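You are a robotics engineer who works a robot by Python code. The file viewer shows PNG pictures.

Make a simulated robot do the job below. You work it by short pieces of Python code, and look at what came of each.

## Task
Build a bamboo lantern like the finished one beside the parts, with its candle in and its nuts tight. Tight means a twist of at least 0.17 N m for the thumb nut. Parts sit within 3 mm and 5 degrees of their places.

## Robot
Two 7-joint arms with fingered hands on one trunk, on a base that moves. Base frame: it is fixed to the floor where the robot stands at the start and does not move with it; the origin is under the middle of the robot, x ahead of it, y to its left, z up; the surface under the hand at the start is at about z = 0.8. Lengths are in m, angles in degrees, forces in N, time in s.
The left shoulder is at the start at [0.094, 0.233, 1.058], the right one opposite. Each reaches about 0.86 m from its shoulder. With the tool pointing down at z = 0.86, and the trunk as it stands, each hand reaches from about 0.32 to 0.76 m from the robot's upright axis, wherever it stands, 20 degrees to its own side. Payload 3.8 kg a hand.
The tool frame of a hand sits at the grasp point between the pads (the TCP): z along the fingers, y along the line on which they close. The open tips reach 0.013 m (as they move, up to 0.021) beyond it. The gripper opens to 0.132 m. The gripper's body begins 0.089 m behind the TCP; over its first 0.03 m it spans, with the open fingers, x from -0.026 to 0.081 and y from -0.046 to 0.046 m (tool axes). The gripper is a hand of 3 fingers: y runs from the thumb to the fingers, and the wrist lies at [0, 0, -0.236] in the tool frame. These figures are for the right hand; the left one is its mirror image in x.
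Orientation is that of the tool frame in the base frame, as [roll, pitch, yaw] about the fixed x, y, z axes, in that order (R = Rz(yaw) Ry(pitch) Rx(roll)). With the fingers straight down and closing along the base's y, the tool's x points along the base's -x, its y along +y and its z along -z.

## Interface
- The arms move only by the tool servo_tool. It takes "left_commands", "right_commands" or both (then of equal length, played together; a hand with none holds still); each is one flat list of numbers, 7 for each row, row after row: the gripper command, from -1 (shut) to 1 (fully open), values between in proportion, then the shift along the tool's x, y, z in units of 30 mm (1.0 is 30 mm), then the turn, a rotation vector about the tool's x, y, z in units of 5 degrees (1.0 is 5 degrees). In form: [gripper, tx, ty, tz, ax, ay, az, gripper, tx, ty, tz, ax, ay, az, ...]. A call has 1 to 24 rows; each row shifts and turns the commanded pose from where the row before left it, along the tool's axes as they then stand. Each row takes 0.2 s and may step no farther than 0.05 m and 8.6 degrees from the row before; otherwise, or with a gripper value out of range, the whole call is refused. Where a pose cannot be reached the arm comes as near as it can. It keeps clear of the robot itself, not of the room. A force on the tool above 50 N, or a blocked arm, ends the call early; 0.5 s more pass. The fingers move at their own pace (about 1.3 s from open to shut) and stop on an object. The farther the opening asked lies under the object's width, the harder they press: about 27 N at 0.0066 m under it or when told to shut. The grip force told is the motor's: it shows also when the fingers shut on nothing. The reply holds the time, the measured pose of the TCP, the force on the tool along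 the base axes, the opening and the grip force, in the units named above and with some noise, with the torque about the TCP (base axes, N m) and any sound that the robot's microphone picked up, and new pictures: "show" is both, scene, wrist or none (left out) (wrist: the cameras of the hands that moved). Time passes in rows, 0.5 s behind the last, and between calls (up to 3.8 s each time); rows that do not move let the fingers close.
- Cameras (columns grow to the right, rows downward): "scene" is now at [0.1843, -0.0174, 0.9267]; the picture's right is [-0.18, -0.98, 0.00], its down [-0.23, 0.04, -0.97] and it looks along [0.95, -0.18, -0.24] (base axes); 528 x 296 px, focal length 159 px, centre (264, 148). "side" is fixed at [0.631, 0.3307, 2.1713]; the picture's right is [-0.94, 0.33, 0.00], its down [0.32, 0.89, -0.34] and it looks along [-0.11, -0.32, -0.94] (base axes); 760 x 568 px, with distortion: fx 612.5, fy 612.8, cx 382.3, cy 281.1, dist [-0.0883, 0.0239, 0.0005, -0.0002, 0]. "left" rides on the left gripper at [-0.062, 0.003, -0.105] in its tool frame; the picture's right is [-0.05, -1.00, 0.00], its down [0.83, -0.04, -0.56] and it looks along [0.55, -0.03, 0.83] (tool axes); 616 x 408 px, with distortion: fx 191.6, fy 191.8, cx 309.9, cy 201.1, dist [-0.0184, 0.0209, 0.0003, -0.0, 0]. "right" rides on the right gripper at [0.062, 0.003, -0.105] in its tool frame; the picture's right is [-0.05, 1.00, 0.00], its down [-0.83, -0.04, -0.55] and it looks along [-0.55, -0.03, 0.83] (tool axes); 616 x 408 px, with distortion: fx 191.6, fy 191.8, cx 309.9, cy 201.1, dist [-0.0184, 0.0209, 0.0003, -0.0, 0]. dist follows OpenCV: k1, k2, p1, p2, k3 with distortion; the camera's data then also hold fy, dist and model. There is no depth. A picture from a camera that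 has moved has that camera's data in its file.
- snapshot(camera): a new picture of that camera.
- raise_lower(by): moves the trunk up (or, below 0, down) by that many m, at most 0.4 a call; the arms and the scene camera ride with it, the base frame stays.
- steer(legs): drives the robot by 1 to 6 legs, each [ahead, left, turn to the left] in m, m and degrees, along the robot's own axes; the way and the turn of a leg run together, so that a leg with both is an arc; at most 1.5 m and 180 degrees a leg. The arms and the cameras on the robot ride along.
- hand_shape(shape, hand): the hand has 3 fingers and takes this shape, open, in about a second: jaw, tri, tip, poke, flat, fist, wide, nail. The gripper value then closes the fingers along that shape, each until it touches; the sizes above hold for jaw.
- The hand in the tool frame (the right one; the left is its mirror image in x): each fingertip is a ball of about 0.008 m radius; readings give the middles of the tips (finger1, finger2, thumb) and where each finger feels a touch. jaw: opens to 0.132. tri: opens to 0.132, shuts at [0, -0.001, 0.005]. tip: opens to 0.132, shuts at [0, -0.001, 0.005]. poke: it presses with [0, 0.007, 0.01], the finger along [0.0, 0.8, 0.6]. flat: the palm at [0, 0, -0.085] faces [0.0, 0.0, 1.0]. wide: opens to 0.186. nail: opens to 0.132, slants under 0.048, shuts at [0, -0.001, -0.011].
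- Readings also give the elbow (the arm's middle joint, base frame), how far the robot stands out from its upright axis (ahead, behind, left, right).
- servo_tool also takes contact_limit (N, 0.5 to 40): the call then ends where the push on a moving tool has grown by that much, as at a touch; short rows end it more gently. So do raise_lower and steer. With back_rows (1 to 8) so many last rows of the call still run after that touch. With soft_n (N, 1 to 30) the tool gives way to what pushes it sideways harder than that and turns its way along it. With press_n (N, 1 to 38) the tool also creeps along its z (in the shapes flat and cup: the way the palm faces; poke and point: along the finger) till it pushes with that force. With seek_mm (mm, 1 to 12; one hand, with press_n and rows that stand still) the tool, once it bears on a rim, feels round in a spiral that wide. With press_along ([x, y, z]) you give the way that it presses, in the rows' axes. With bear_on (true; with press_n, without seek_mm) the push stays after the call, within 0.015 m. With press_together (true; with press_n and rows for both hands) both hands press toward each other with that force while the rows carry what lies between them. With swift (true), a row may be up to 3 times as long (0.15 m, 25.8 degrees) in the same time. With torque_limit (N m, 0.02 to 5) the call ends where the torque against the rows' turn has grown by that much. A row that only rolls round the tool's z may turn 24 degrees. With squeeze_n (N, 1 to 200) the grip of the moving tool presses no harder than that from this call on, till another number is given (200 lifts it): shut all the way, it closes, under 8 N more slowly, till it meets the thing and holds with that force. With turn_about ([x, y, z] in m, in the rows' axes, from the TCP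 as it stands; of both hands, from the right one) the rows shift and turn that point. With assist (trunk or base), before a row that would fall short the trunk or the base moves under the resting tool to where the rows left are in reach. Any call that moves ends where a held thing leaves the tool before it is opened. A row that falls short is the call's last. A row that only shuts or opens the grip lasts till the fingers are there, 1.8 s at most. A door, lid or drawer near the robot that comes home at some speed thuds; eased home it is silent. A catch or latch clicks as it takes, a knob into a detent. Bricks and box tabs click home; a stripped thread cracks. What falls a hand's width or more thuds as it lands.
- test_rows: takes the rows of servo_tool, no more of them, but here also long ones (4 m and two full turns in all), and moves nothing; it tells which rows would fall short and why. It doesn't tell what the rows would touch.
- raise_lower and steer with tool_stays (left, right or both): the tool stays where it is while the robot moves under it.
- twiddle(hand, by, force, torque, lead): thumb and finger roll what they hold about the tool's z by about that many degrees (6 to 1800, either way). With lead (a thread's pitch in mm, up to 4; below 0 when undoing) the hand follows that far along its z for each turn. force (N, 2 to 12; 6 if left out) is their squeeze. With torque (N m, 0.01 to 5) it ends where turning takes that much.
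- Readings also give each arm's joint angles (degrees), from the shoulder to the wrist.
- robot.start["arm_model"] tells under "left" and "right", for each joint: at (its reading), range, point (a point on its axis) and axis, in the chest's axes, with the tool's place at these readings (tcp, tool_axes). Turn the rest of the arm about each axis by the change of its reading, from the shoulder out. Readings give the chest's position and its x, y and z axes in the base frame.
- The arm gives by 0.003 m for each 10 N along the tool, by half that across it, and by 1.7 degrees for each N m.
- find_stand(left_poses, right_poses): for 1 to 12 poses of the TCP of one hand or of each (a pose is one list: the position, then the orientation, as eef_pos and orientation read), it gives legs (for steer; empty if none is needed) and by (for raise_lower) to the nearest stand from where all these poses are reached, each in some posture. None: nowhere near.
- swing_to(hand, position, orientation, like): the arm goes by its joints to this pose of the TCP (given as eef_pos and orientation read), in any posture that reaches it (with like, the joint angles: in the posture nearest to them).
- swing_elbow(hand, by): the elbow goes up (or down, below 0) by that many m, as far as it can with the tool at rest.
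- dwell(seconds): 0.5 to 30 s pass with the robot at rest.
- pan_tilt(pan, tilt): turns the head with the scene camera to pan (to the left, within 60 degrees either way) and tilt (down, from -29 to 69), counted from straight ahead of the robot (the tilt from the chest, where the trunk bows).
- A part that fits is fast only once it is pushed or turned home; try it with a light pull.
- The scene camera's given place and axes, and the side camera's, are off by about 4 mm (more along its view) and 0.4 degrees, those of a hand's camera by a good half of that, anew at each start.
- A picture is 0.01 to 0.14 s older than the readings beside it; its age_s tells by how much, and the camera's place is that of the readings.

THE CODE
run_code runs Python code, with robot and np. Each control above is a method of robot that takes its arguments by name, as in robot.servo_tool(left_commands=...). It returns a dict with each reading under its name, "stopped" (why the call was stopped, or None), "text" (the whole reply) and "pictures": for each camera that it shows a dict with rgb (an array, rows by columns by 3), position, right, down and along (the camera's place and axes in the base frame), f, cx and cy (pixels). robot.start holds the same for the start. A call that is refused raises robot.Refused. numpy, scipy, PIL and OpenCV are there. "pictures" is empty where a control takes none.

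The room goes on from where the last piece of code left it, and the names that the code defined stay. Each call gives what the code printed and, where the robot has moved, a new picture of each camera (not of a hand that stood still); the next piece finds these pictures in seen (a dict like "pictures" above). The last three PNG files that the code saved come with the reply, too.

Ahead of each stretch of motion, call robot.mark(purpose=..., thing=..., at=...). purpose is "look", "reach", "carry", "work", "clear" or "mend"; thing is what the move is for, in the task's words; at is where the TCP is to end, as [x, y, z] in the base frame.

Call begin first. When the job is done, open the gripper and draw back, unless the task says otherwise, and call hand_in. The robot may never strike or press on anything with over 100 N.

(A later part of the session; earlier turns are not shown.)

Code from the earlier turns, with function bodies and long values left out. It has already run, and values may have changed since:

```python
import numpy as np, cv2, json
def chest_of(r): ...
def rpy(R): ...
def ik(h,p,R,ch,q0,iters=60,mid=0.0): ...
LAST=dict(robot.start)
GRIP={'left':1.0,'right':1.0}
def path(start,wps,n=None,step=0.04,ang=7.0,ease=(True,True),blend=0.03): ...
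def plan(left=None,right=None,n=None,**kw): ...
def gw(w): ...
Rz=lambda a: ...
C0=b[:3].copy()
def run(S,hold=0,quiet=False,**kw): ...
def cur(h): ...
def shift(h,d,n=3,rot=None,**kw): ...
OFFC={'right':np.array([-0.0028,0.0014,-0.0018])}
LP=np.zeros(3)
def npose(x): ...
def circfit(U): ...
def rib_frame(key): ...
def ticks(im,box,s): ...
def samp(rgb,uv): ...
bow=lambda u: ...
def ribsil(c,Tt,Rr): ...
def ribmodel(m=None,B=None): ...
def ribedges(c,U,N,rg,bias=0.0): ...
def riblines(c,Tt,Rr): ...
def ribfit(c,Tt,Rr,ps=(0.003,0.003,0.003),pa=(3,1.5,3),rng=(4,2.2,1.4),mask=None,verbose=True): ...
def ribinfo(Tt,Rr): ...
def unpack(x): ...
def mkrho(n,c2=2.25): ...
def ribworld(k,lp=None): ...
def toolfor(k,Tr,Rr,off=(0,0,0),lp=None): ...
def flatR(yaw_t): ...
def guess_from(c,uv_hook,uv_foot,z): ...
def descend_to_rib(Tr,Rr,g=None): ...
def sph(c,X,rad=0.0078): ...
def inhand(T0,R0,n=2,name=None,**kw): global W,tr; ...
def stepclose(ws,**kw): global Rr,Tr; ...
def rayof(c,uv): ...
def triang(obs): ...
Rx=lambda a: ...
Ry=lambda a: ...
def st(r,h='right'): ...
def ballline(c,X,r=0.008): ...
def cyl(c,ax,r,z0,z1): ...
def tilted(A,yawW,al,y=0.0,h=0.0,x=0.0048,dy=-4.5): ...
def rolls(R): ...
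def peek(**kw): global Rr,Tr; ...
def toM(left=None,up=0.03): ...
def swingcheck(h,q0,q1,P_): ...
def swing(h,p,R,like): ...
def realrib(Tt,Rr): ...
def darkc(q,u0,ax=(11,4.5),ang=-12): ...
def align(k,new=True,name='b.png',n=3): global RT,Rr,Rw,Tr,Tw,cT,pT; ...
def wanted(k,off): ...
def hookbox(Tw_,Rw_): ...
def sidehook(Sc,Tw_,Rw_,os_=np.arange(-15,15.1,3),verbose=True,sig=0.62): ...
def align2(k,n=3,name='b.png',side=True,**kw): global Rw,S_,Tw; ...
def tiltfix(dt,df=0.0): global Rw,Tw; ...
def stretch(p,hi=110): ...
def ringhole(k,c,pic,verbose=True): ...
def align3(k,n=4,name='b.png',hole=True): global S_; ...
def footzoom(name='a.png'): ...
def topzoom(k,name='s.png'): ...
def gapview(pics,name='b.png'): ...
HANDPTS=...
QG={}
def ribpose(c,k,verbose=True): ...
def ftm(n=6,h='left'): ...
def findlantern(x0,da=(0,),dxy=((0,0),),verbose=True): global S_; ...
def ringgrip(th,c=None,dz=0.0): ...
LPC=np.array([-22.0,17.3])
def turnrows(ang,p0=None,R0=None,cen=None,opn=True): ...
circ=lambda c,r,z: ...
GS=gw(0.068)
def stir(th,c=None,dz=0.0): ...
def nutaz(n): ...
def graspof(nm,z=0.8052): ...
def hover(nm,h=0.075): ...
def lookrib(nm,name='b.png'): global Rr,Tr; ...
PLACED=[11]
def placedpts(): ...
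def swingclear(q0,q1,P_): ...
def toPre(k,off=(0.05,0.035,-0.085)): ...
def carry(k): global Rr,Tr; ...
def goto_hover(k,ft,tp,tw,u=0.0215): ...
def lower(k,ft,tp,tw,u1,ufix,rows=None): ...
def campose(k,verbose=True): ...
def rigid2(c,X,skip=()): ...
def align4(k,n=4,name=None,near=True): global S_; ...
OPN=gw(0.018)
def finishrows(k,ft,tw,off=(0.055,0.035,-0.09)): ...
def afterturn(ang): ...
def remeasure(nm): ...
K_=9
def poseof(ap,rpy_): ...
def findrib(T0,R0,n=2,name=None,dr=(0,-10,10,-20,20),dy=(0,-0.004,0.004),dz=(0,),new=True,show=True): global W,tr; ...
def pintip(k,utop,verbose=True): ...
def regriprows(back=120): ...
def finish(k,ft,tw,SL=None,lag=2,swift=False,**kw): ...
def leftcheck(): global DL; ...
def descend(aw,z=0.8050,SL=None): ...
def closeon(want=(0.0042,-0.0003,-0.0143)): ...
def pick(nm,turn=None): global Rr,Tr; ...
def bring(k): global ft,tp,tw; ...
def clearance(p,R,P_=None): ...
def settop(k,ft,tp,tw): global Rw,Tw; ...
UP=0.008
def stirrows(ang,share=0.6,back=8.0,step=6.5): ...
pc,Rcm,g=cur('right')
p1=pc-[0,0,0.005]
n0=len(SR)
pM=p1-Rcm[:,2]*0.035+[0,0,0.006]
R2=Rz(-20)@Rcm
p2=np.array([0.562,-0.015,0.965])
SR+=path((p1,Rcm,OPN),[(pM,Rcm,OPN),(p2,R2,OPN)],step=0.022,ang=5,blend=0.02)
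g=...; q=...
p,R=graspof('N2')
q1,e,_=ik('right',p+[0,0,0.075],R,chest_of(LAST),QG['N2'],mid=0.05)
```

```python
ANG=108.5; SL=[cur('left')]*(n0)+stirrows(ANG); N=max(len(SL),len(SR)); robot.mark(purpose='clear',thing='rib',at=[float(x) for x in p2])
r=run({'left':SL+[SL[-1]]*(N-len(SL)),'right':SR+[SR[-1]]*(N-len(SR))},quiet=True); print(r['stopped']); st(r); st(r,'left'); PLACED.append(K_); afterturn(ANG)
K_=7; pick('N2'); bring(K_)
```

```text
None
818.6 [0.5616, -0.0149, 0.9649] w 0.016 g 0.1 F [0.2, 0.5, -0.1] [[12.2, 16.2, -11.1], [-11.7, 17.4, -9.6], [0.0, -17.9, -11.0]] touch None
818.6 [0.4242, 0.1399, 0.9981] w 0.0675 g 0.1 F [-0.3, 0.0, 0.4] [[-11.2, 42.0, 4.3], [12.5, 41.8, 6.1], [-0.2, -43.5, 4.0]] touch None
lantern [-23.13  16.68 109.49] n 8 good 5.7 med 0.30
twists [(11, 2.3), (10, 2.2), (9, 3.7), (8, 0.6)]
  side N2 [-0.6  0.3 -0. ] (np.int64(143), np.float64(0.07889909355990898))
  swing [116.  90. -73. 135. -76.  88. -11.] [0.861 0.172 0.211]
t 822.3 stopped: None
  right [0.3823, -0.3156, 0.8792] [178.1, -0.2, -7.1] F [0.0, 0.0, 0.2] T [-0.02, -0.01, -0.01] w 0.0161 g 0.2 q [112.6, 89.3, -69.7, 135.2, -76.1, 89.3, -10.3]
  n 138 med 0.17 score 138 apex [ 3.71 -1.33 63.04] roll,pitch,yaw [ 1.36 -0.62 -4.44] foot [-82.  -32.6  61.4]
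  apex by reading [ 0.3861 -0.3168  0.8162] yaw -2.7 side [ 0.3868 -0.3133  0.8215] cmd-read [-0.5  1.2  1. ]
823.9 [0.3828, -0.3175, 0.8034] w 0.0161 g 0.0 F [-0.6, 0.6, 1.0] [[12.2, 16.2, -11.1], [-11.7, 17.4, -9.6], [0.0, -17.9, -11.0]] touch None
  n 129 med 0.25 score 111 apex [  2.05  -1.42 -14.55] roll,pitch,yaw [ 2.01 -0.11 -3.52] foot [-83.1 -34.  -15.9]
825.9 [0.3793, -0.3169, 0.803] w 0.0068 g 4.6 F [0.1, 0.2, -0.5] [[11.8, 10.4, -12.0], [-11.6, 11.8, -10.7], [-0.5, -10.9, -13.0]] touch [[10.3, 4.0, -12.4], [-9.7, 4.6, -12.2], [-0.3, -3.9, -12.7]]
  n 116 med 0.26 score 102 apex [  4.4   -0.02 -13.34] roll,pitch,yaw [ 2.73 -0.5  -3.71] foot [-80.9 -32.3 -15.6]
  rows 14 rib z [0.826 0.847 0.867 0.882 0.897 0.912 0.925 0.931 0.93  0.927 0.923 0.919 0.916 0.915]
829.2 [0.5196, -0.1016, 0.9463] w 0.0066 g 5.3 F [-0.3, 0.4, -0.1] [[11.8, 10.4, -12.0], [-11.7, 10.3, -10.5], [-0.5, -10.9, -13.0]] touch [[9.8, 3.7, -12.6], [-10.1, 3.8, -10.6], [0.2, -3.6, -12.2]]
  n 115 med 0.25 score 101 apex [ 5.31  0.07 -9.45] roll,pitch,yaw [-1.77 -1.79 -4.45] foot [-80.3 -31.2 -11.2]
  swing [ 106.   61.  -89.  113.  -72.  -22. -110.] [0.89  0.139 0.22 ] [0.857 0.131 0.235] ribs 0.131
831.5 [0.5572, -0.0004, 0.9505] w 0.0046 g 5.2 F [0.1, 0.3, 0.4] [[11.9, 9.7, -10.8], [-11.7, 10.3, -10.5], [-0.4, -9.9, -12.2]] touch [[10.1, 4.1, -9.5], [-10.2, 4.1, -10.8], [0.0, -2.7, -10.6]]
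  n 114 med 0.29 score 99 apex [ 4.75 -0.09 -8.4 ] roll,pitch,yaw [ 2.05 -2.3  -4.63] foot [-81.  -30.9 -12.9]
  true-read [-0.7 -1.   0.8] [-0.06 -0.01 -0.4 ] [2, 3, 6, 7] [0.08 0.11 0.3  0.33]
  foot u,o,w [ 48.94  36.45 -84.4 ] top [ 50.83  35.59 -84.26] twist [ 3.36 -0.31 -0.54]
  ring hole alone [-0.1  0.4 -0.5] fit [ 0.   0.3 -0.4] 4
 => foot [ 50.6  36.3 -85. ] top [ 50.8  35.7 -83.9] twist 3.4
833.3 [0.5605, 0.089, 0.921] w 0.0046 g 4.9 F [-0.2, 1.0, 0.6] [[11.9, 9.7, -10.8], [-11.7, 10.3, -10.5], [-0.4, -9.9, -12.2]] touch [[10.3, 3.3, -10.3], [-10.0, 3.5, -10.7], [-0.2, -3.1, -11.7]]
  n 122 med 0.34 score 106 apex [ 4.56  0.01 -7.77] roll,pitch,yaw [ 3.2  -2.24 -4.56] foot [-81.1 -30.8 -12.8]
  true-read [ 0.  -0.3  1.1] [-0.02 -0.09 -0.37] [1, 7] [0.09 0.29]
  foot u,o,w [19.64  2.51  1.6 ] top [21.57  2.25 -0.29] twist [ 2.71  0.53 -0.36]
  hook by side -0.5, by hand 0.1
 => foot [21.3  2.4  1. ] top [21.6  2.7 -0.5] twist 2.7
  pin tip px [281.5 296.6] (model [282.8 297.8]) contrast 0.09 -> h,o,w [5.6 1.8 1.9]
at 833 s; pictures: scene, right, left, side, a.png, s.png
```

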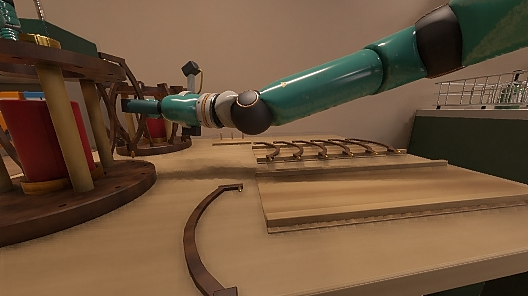

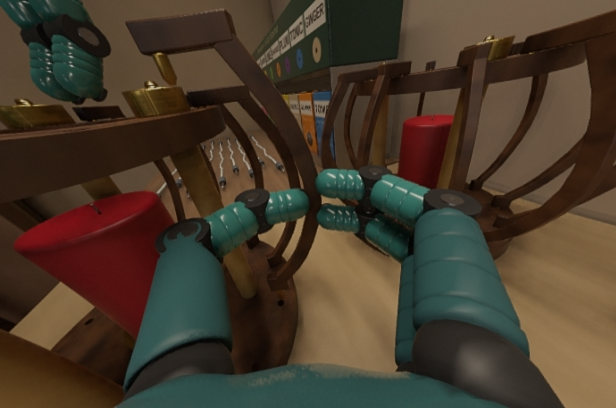

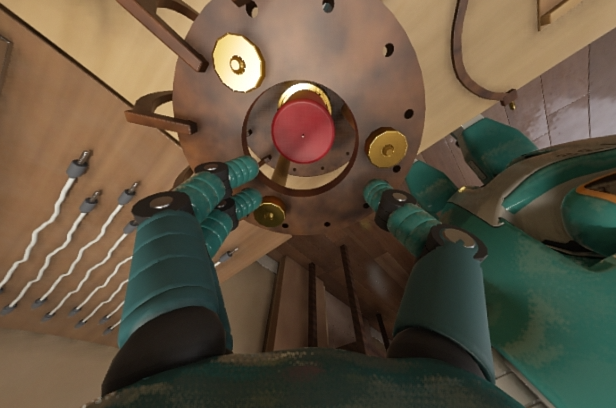

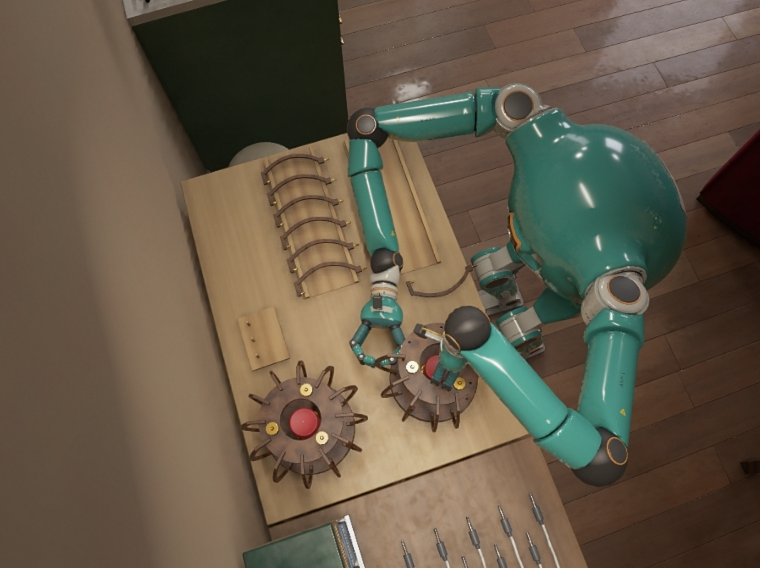

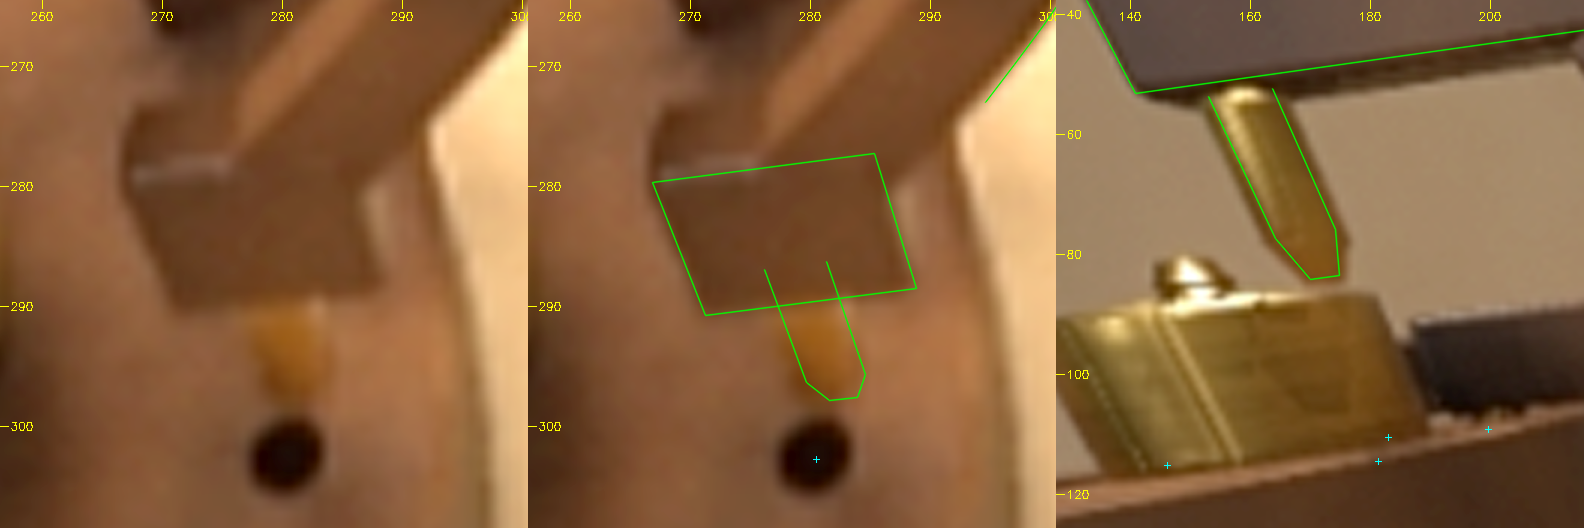

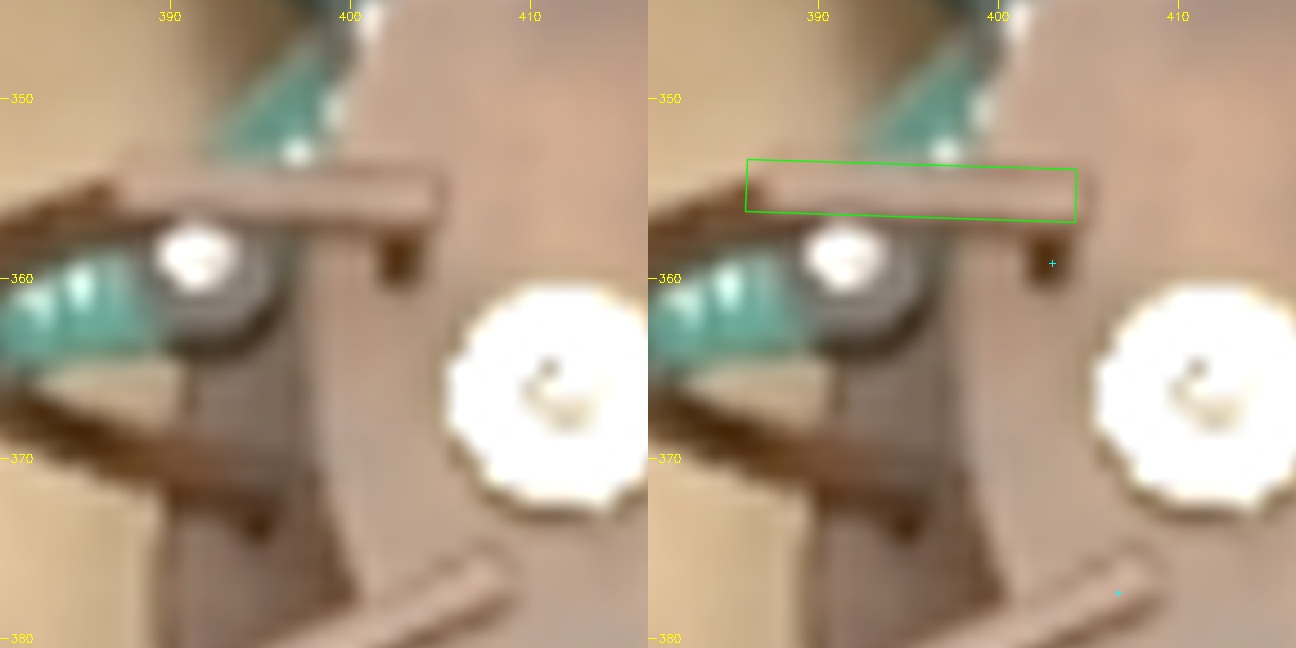

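```python
r=lower(K_,np.array([21.4,1.9,1.1]),np.array([21.4,1.6,-0.5]),2.7,12.8,18.8)
ft,tp,tw=align4(K_); footzoom(); topzoom(K_)
```

```text
834.6 [0.5555, 0.0881, 0.913] w 0.0028 g 5.4 F [-0.2, -0.5, 0.0] [[11.6, 8.0, -11.4], [-12.2, 7.8, -11.6], [0.8, -7.6, -12.5]] touch [[10.7, 3.2, -10.4], [-11.6, 3.4, -10.9], [0.0, -3.4, -10.1]]
  n 108 med 0.22 score 96 apex [  3.96  -0.67 -10.  ] roll,pitch,yaw [ 6.24  0.78 -5.67] foot [-82.4 -30.  -12. ]
  true-read [ 1.8 -0.3  1.1] [-0.01 -0.16 -0.45] [1, 6] [0.09 0.05]
  foot u,o,w [10.73  0.   -0.11] top [ 12.21  -1.56 -10.09] twist [ 5.05  3.3  -1.13]
  hook by side -9.9, by hand -9.7
 => foot [12.4 -0.1 -0.7] top [12.2 -1.4 -9.9] twist 5.0
at 835 s; pictures: scene, right, side, a.png, s.png
```

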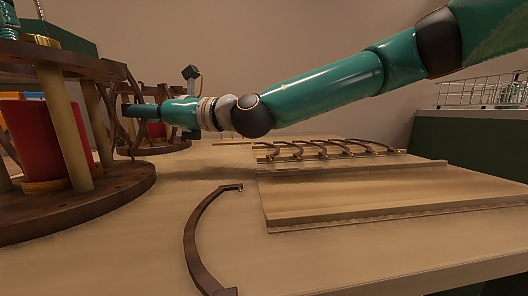

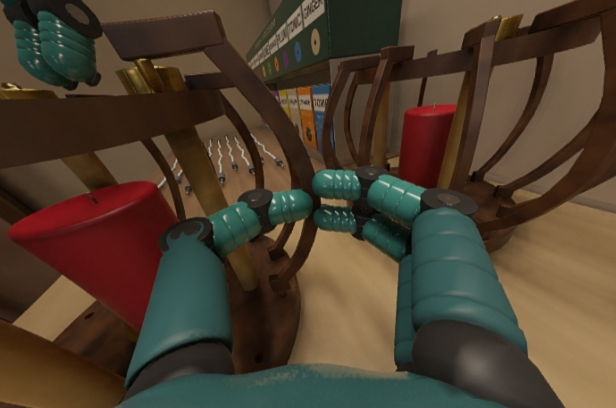

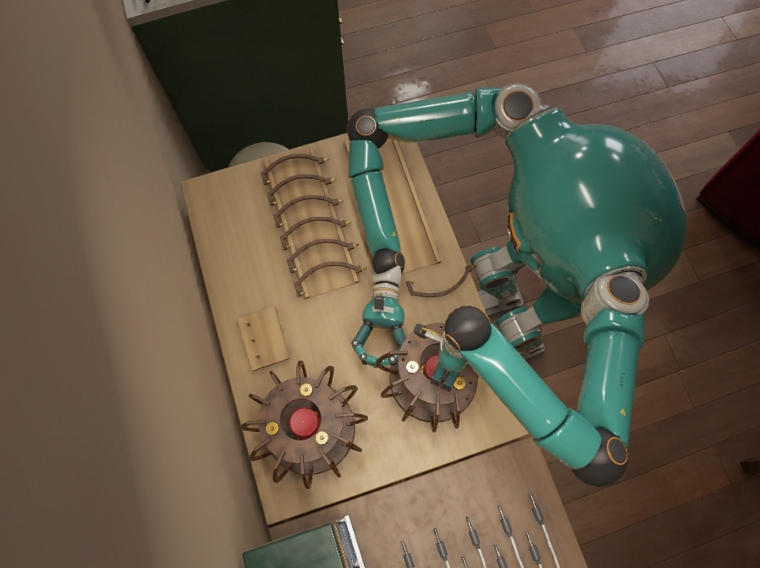

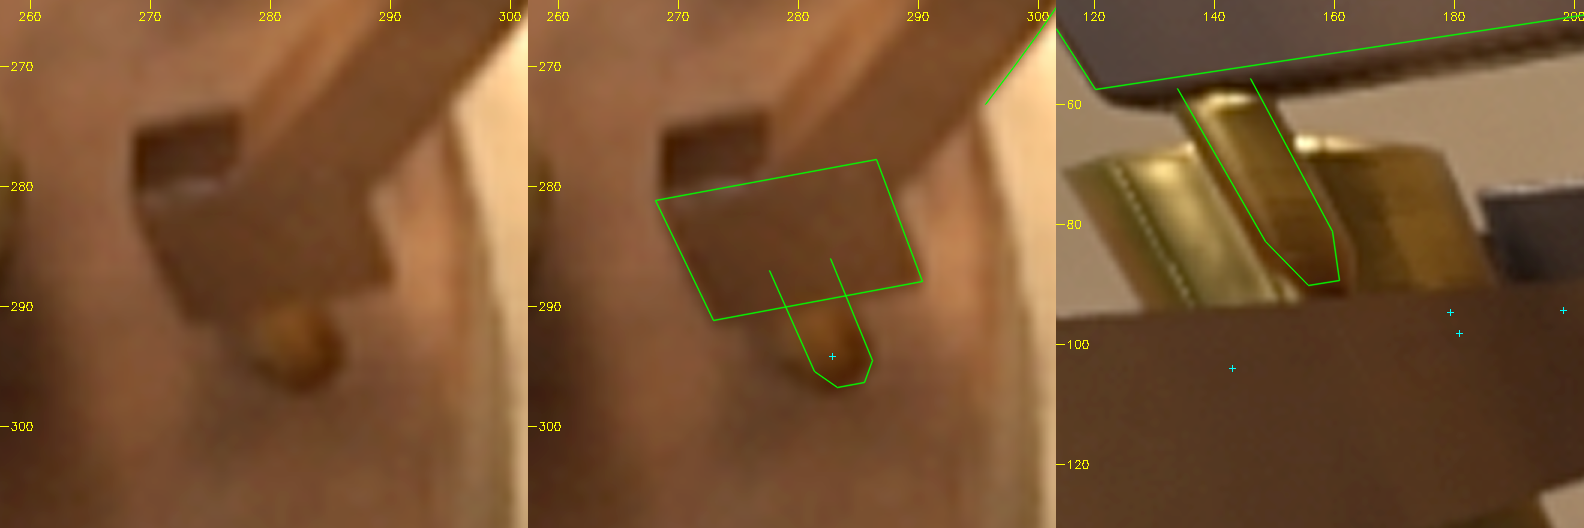

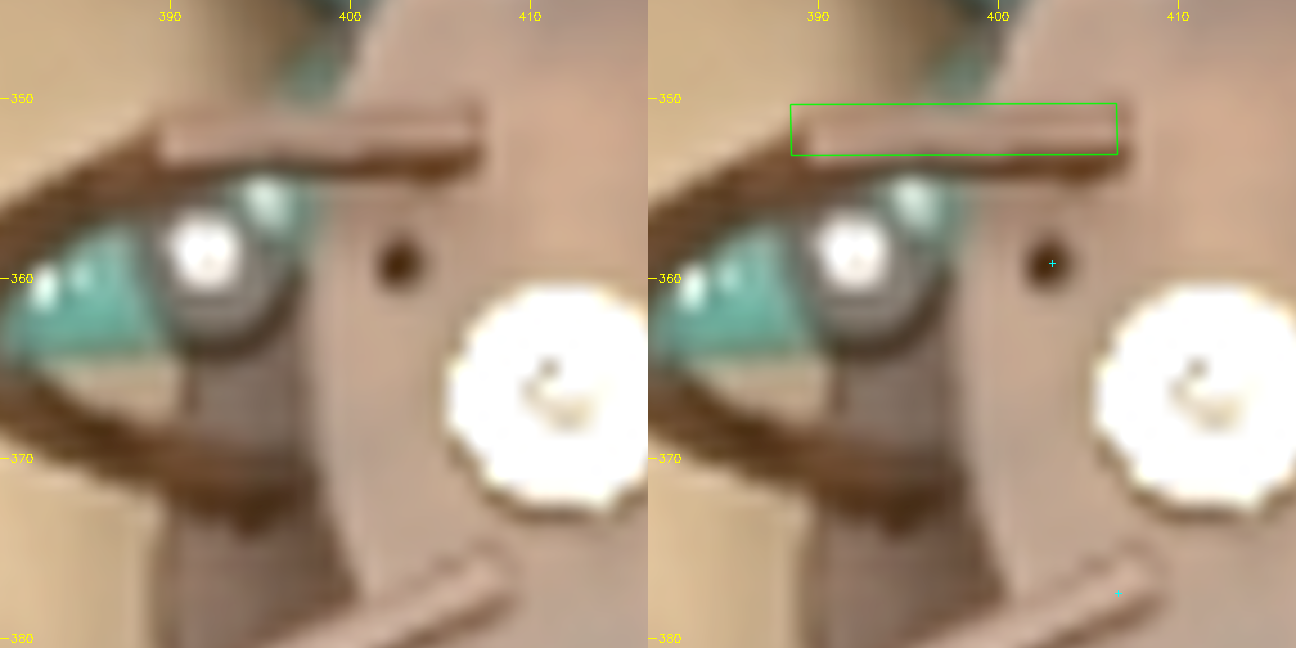

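```python
settop(K_,[12.3,0,-0.3],[12.3,-2.2,-9.9],3.5); p,R=wanted(K_,(0.0128,0,0))
r=run(plan(right=[(p,R)],n=5),quiet=True); st(r)
ft,tp,tw=align4(K_); footzoom(); topzoom(K_)
```

```text
836.0 [0.5598, 0.0916, 0.9117] w 0.0005 g 5.2 F [-0.4, 0.1, 0.0] [[11.8, 7.9, -11.0], [-11.9, 7.3, -11.2], [0.8, -7.6, -12.5]] touch [[10.0, 2.9, -8.4], [-11.7, 4.3, -11.3], [1.3, -3.6, -10.7]]
  n 110 med 0.28 score 99 apex [ 3.75 -0.58 -7.59] roll,pitch,yaw [ 5.42 -0.85 -5.74] foot [-82.6 -29.6 -11.6]
  true-read [-0.2 -1.8  1.4] [-0.05 -0.11 -0.4 ] [1, 6, 7] [0.09 0.13 0.2 ]
  foot u,o,w [10.38 -0.01  1.11] top [12.28 -0.26  5.2 ] twist [ 0.65 -1.52 -0.3 ]
  hook by side 5.5, by hand 5.6
 => foot [12.1 -0.1  0.5] top [12.3 -0.1  5.5] twist 0.7
at 836 s; pictures: scene, right, side, a.png, s.png
```

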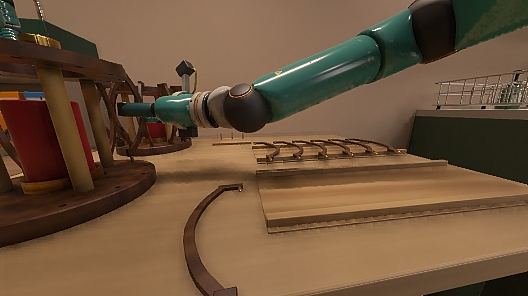

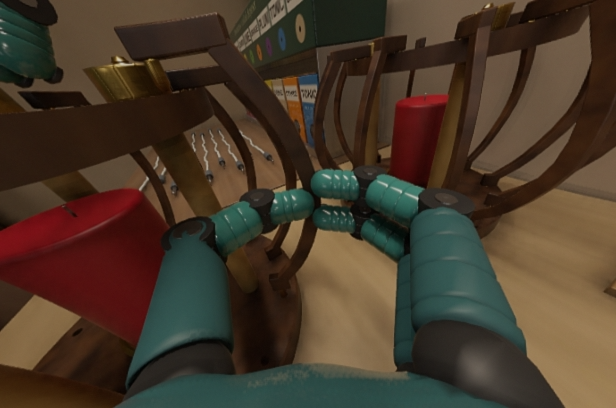

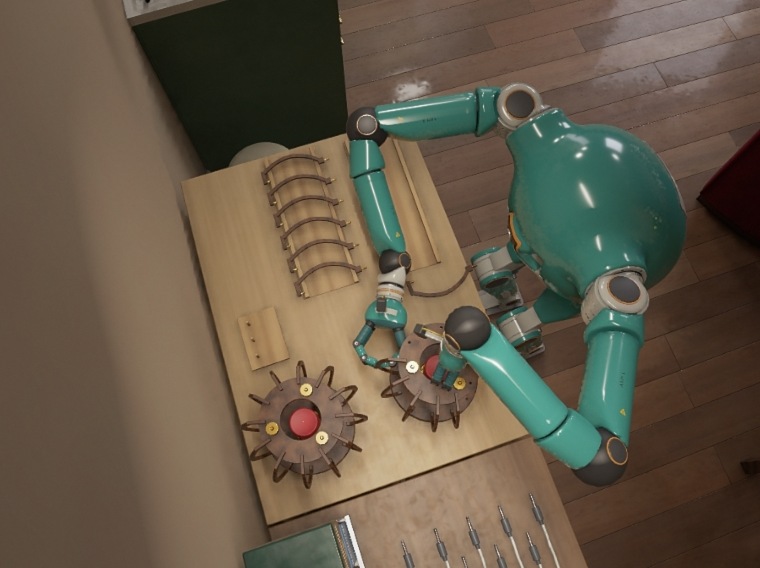

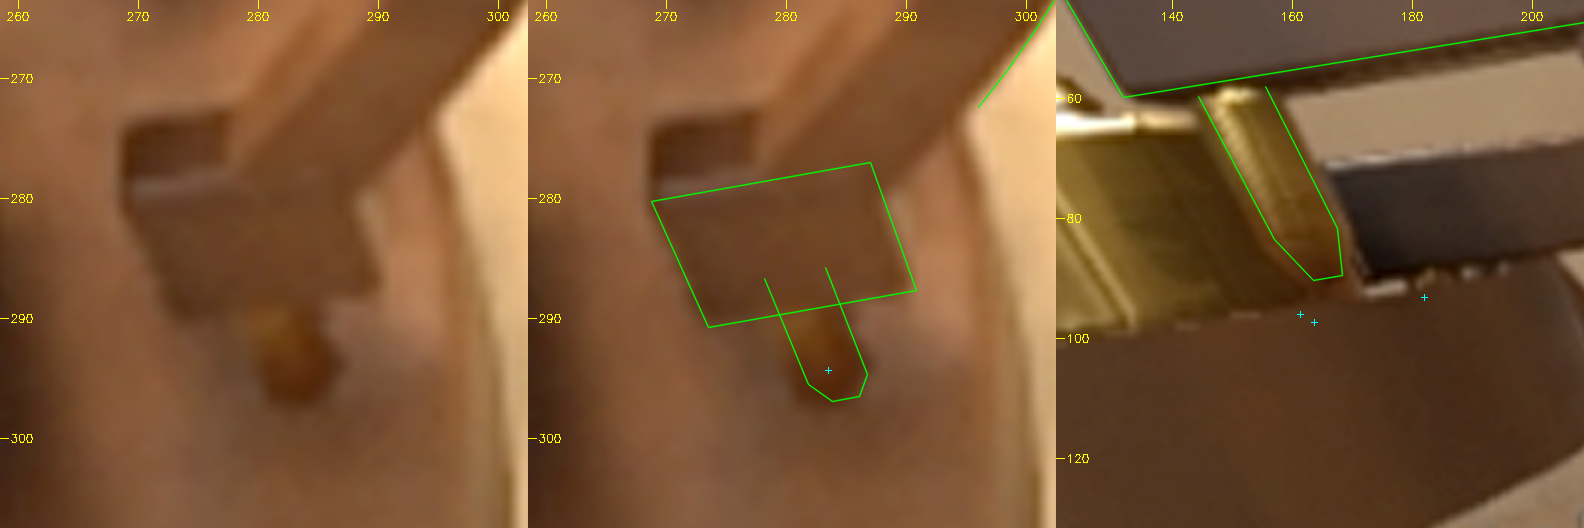

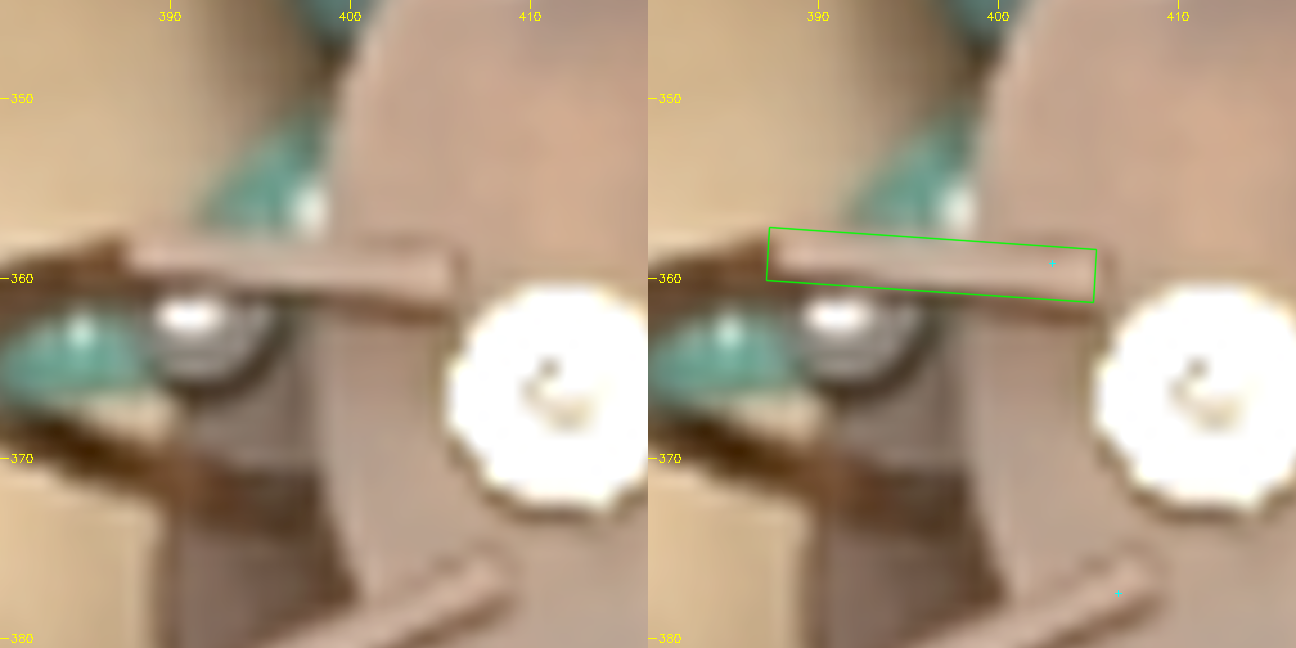

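```python
settop(K_,[12.0,0,0.3],[12.0,-0.4,5.3],0); p,R=wanted(K_,(0.0121,0,0)); S=plan(right=[(p,R)],n=4)
S['right']+=[(p-[0,0,z],R,GRIP['right']) for z in (0.001,0.0025)]
r=run(S,quiet=True); st(r)
ft,tp,tw=align4(K_); footzoom(); topzoom(K_)
```

```text
837.3 [0.5595, 0.0876, 0.9086] w 0.0005 g 5.0 F [0.0, -0.4, -0.4] [[11.8, 7.9, -11.0], [-11.9, 7.3, -11.2], [0.8, -7.6, -12.5]] touch [[10.0, 2.9, -7.7], [-11.0, 3.8, -10.6], [0.6, -4.4, -11.5]]
  n 115 med 0.24 score 103 apex [ 3.77 -0.61 -7.66] roll,pitch,yaw [ 5.58 -0.85 -5.72] foot [-82.6 -29.7 -11.8]
  true-read [-0.4  0.1  2. ] [ 0.06  0.02 -0.41] [1, 6, 7] [0.12 0.06 0.15]
  foot u,o,w [ 8.05 -0.31  1.05] top [10.14  0.93  0.61] twist [0.92 0.16 0.24]
  hook by side 0.2, by hand 1.0
 => foot [ 9.8 -0.4  0.4] top [10.1  1.5  0.2] twist 0.9
at 837 s; pictures: scene, right, side, a.png, s.png
```

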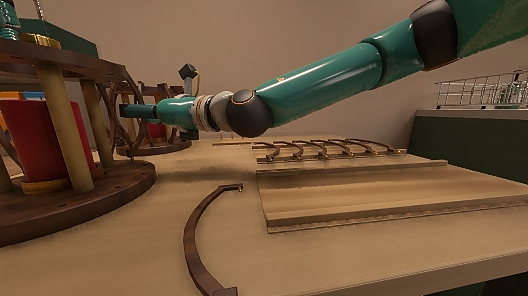

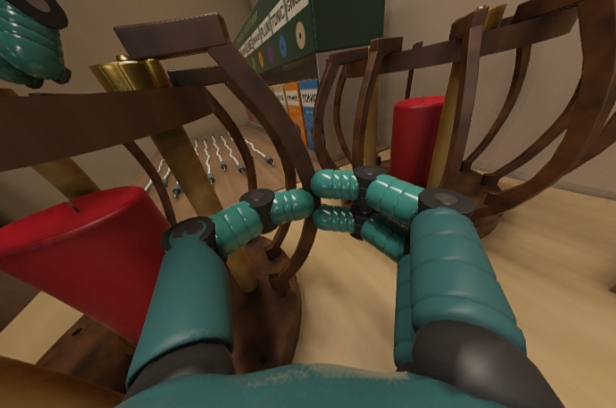

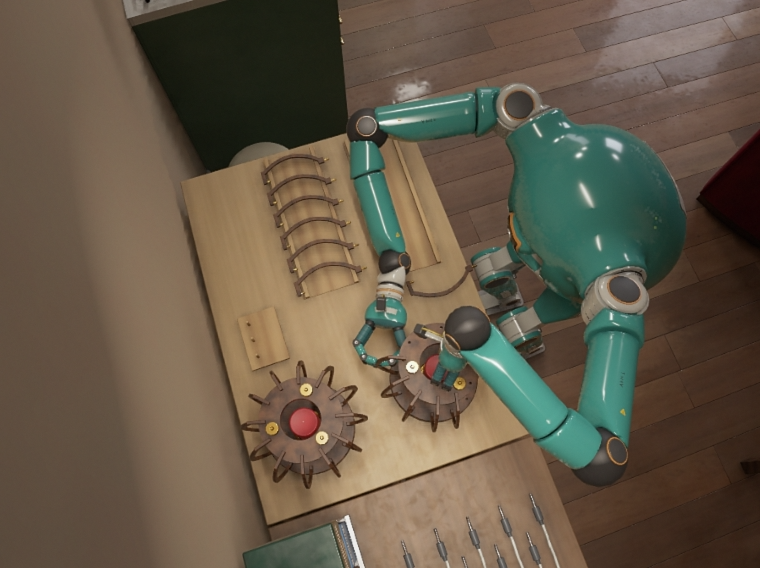

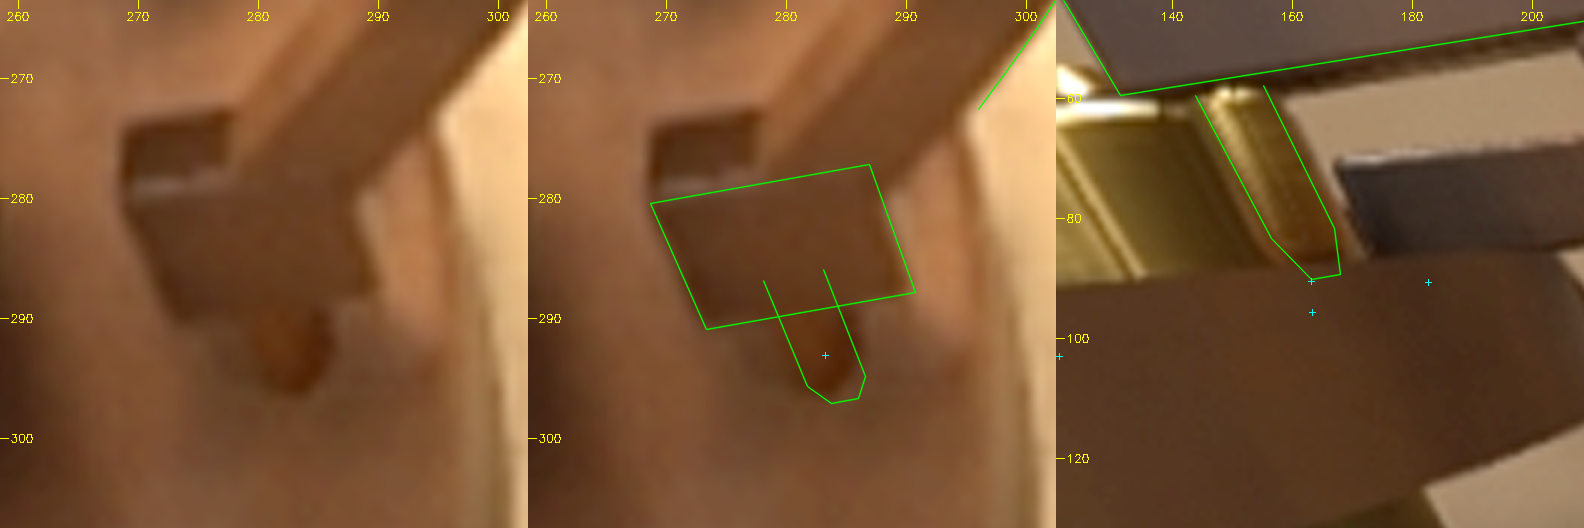

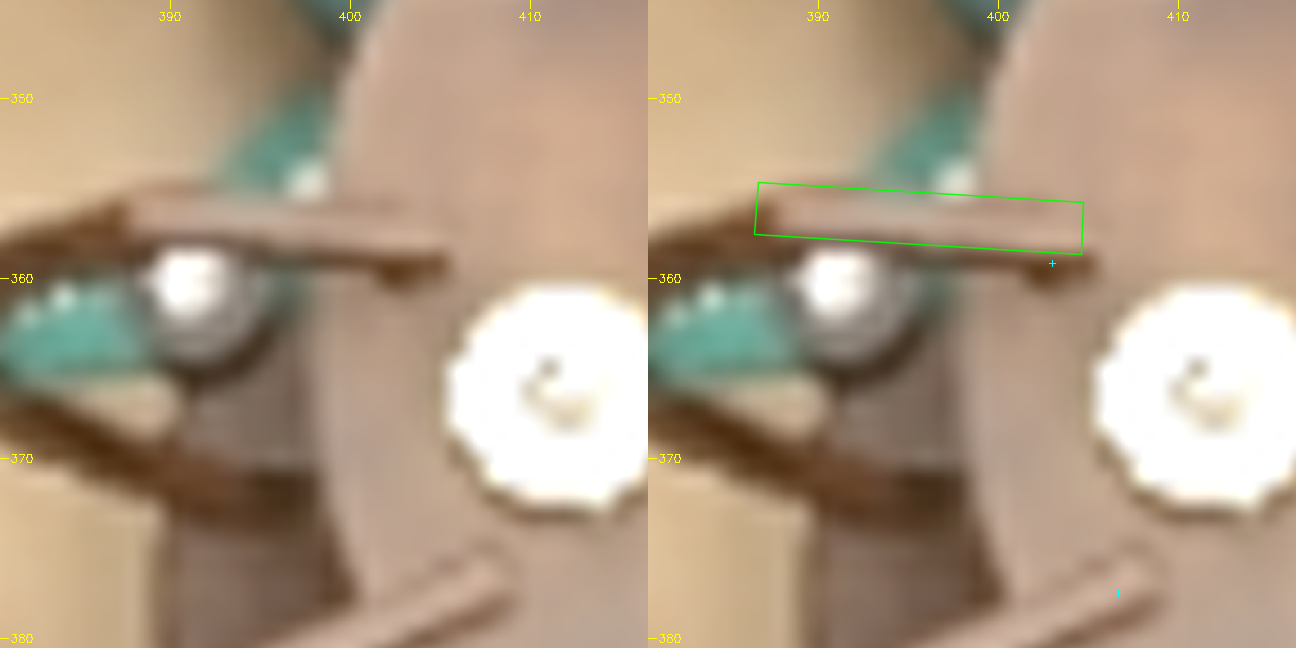

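```python
r=shift('right',[0,0,-0.006],n=2,quiet=True); st(r)
ft,tp,tw=align4(K_); assert tp[0]<6.5 and abs(tp[2])<1.5 and ribfit.info[0]>80
ANG=138.5; r=finish(K_,ft,tw,stirrows(ANG),lag=0); afterturn(ANG)
K_=6; pick('F5'); bring(K_)
```

```text
838.1 [0.5583, 0.0873, 0.903] w 0.0 g 4.8 F [0.8, 0.3, 0.3] [[11.8, 7.9, -11.0], [-11.9, 7.3, -11.2], [0.8, -7.6, -12.5]] touch [[10.0, 3.2, -9.2], [-10.7, 4.3, -10.8], [0.7, -3.5, -9.9]]
  n 107 med 0.23 score 98 apex [ 3.74 -0.32 -7.65] roll,pitch,yaw [ 6.08 -0.22 -5.61] foot [-82.6 -29.6 -11.1]
  true-read [ 0.2 -0.3  1.2] [ 0.01 -0.07 -0.52] [1, 6] [0.12 0.08]
  foot u,o,w [ 1.61 -0.35  0.82] top [ 3.69  0.99 -1.37] twist [1.35 0.79 0.26]
  hook by side 0.4, by hand -1.0
 => foot [ 3.3 -0.4  0.2] top [3.7 0.3 0.4] twist 1.3
t 842.7 stopped None
842.7 [0.4233, 0.1276, 0.998] w 0.0671 g 0.0 F [0.7, 0.3, -0.2] [[-11.2, 42.0, 4.3], [11.8, 40.9, 5.4], [0.5, -42.8, 4.9]] touch None
842.7 [0.5564, -0.0046, 0.9554] w 0.0166 g 0.1 F [0.4, -0.3, -0.1] [[11.9, 16.5, -10.6], [-11.9, 17.5, -10.7], [0.9, -18.6, -12.4]] touch None
lantern [-21.82  17.89 137.16] n 9 good 4.4 med 0.58
twists [(11, -1.0), (10, -1.9), (9, 0.6), (8, 4.6), (7, 1.9)]
  side F5 [ 0. -0. -0.] (np.int64(143), np.float64(0.06138915236728272))
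  swing [115.  84. -82.  75. -80.  91. -68.] [0.841 0.141 0.228]
t 846.0 stopped: None
  right [0.5841, -0.5123, 0.8805] [178.3, 0.1, -4.9] F [0.1, -0.1, 0.0] T [0.01, 0.02, -0.02] w 0.0166 g 0.0 q [116.5, 84.4, -83.6, 75.4, -79.2, 90.5, -68.1]
  n 138 med 0.21 score 130 apex [ 5.18 -1.36 64.01] roll,pitch,yaw [ 1.96 -1.15 -4.37] foot [-80.4 -32.7  61.2]
  apex by reading [ 0.5891 -0.5133  0.8165] yaw -0.5 side [ 0.5892 -0.5118  0.8214] cmd-read [ 0.1 -0.7 -0.3]
847.6 [0.5854, -0.5127, 0.8016] w 0.0166 g 0.2 F [-0.4, -0.2, -0.3] [[11.9, 16.5, -10.6], [-11.9, 17.5, -10.7], [0.9, -18.6, -12.4]] touch None
  n 137 med 0.31 score 116 apex [  3.95   1.58 -13.94] roll,pitch,yaw [ 2.87 -0.16 -3.76] foot [-81.3 -30.7 -15.8]
850.5 [0.5841, -0.5155, 0.8041] w 0.0057 g 4.9 F [-0.6, -0.1, -0.6] [[12.7, 10.1, -11.1], [-11.7, 10.9, -11.0], [0.4, -11.3, -12.4]] touch [[10.3, 3.9, -12.5], [-10.1, 4.7, -12.4], [1.3, -2.8, -11.9]]
  n 125 med 0.27 score 112 apex [  3.46   0.2  -13.35] roll,pitch,yaw [ 4.35 -0.47 -3.43] foot [-81.7 -32.4 -16.5]
  rows 19 rib z [0.826 0.846 0.861 0.872 0.883 0.893 0.903 0.913 0.922 0.93  0.933 0.931 0.929 0.927 0.924 0.921 0.918 0.916 0.915]
854.8 [0.5199, -0.1026, 0.9443] w 0.005 g 5.1 F [-0.1, 0.4, 0.2] [[12.7, 10.1, -11.1], [-11.7, 10.9, -11.0], [-0.3, -10.8, -12.6]] touch [[10.2, 4.3, -10.9], [-10.3, 4.2, -10.3], [1.7, -2.8, -11.4]]
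  n 118 med 0.25 score 105 apex [  4.38   0.35 -13.79] roll,pitch,yaw [ 1.84 -1.03 -3.29] foot [-80.6 -32.6 -16.4]
  swing [ 113.   60.  -97.  117.  -53.  -31. -126.] [0.894 0.131 0.225] [0.857 0.128 0.242] ribs 0.127
857.1 [0.5559, -0.0002, 0.9516] w 0.005 g 5.2 F [0.5, -0.2, 0.1] [[12.4, 10.4, -10.3], [-11.7, 10.9, -11.0], [-0.3, -10.8, -12.6]] touch [[10.4, 3.9, -10.8], [-9.7, 4.1, -10.5], [1.0, -3.0, -12.1]]
  n 111 med 0.22 score 103 apex [  3.94   0.24 -13.56] roll,pitch,yaw [ 3.09 -0.58 -3.4 ] foot [-81.1 -32.5 -16.2]
  true-read [-3.  -0.4 -1.5] [ 0.08  0.61 -1.82] [1, 2, 5, 6] [0.59 0.18 0.44 0.43]
  foot u,o,w [ 47.88  32.39 -81.99] top [ 50.14  34.64 -82.39] twist [-0.59  0.32  0.72]
  ring hole alone [-0.   1.2  0.2] fit [0.  1.2 0.1] 2
 => foot [ 49.6  32.3 -82.6] top [ 50.1  34.7 -82.7] twist -0.6
858.9 [0.5634, 0.0888, 0.9249] w 0.005 g 4.8 F [0.3, 0.5, 0.6] [[12.4, 10.4, -10.3], [-11.7, 10.9, -11.0], [-0.3, -10.8, -12.6]] touch [[9.7, 4.4, -10.2], [-10.4, 4.2, -10.8], [1.0, -3.0, -12.1]]
  n 118 med 0.23 score 107 apex [  4.09   0.29 -13.45] roll,pitch,yaw [ 2.93 -0.59 -3.53] foot [-81.1 -32.2 -16. ]
  true-read [-1.9 -0.6  0.4] [-0.08 -0.1  -0.24] [6] [0.09]
  foot u,o,w [21.91  3.43  0.31] top [23.69  0.56 -0.32] twist [ 0.84  0.28 -1.22]
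  hook by side 0.0, by hand -0.6
  ring hole do 0.3 contrast 21
 => foot [23.6  3.3 -0.3] top [23.7 -1.   0. ] twist 0.8
  pin tip px [279.4 300.3] (model [280.4 301. ]) contrast 0.12 -> h,o,w [7.7 3.1 0.3]
at 859 s; pictures: scene, right, left, side, a.png, s.png
```

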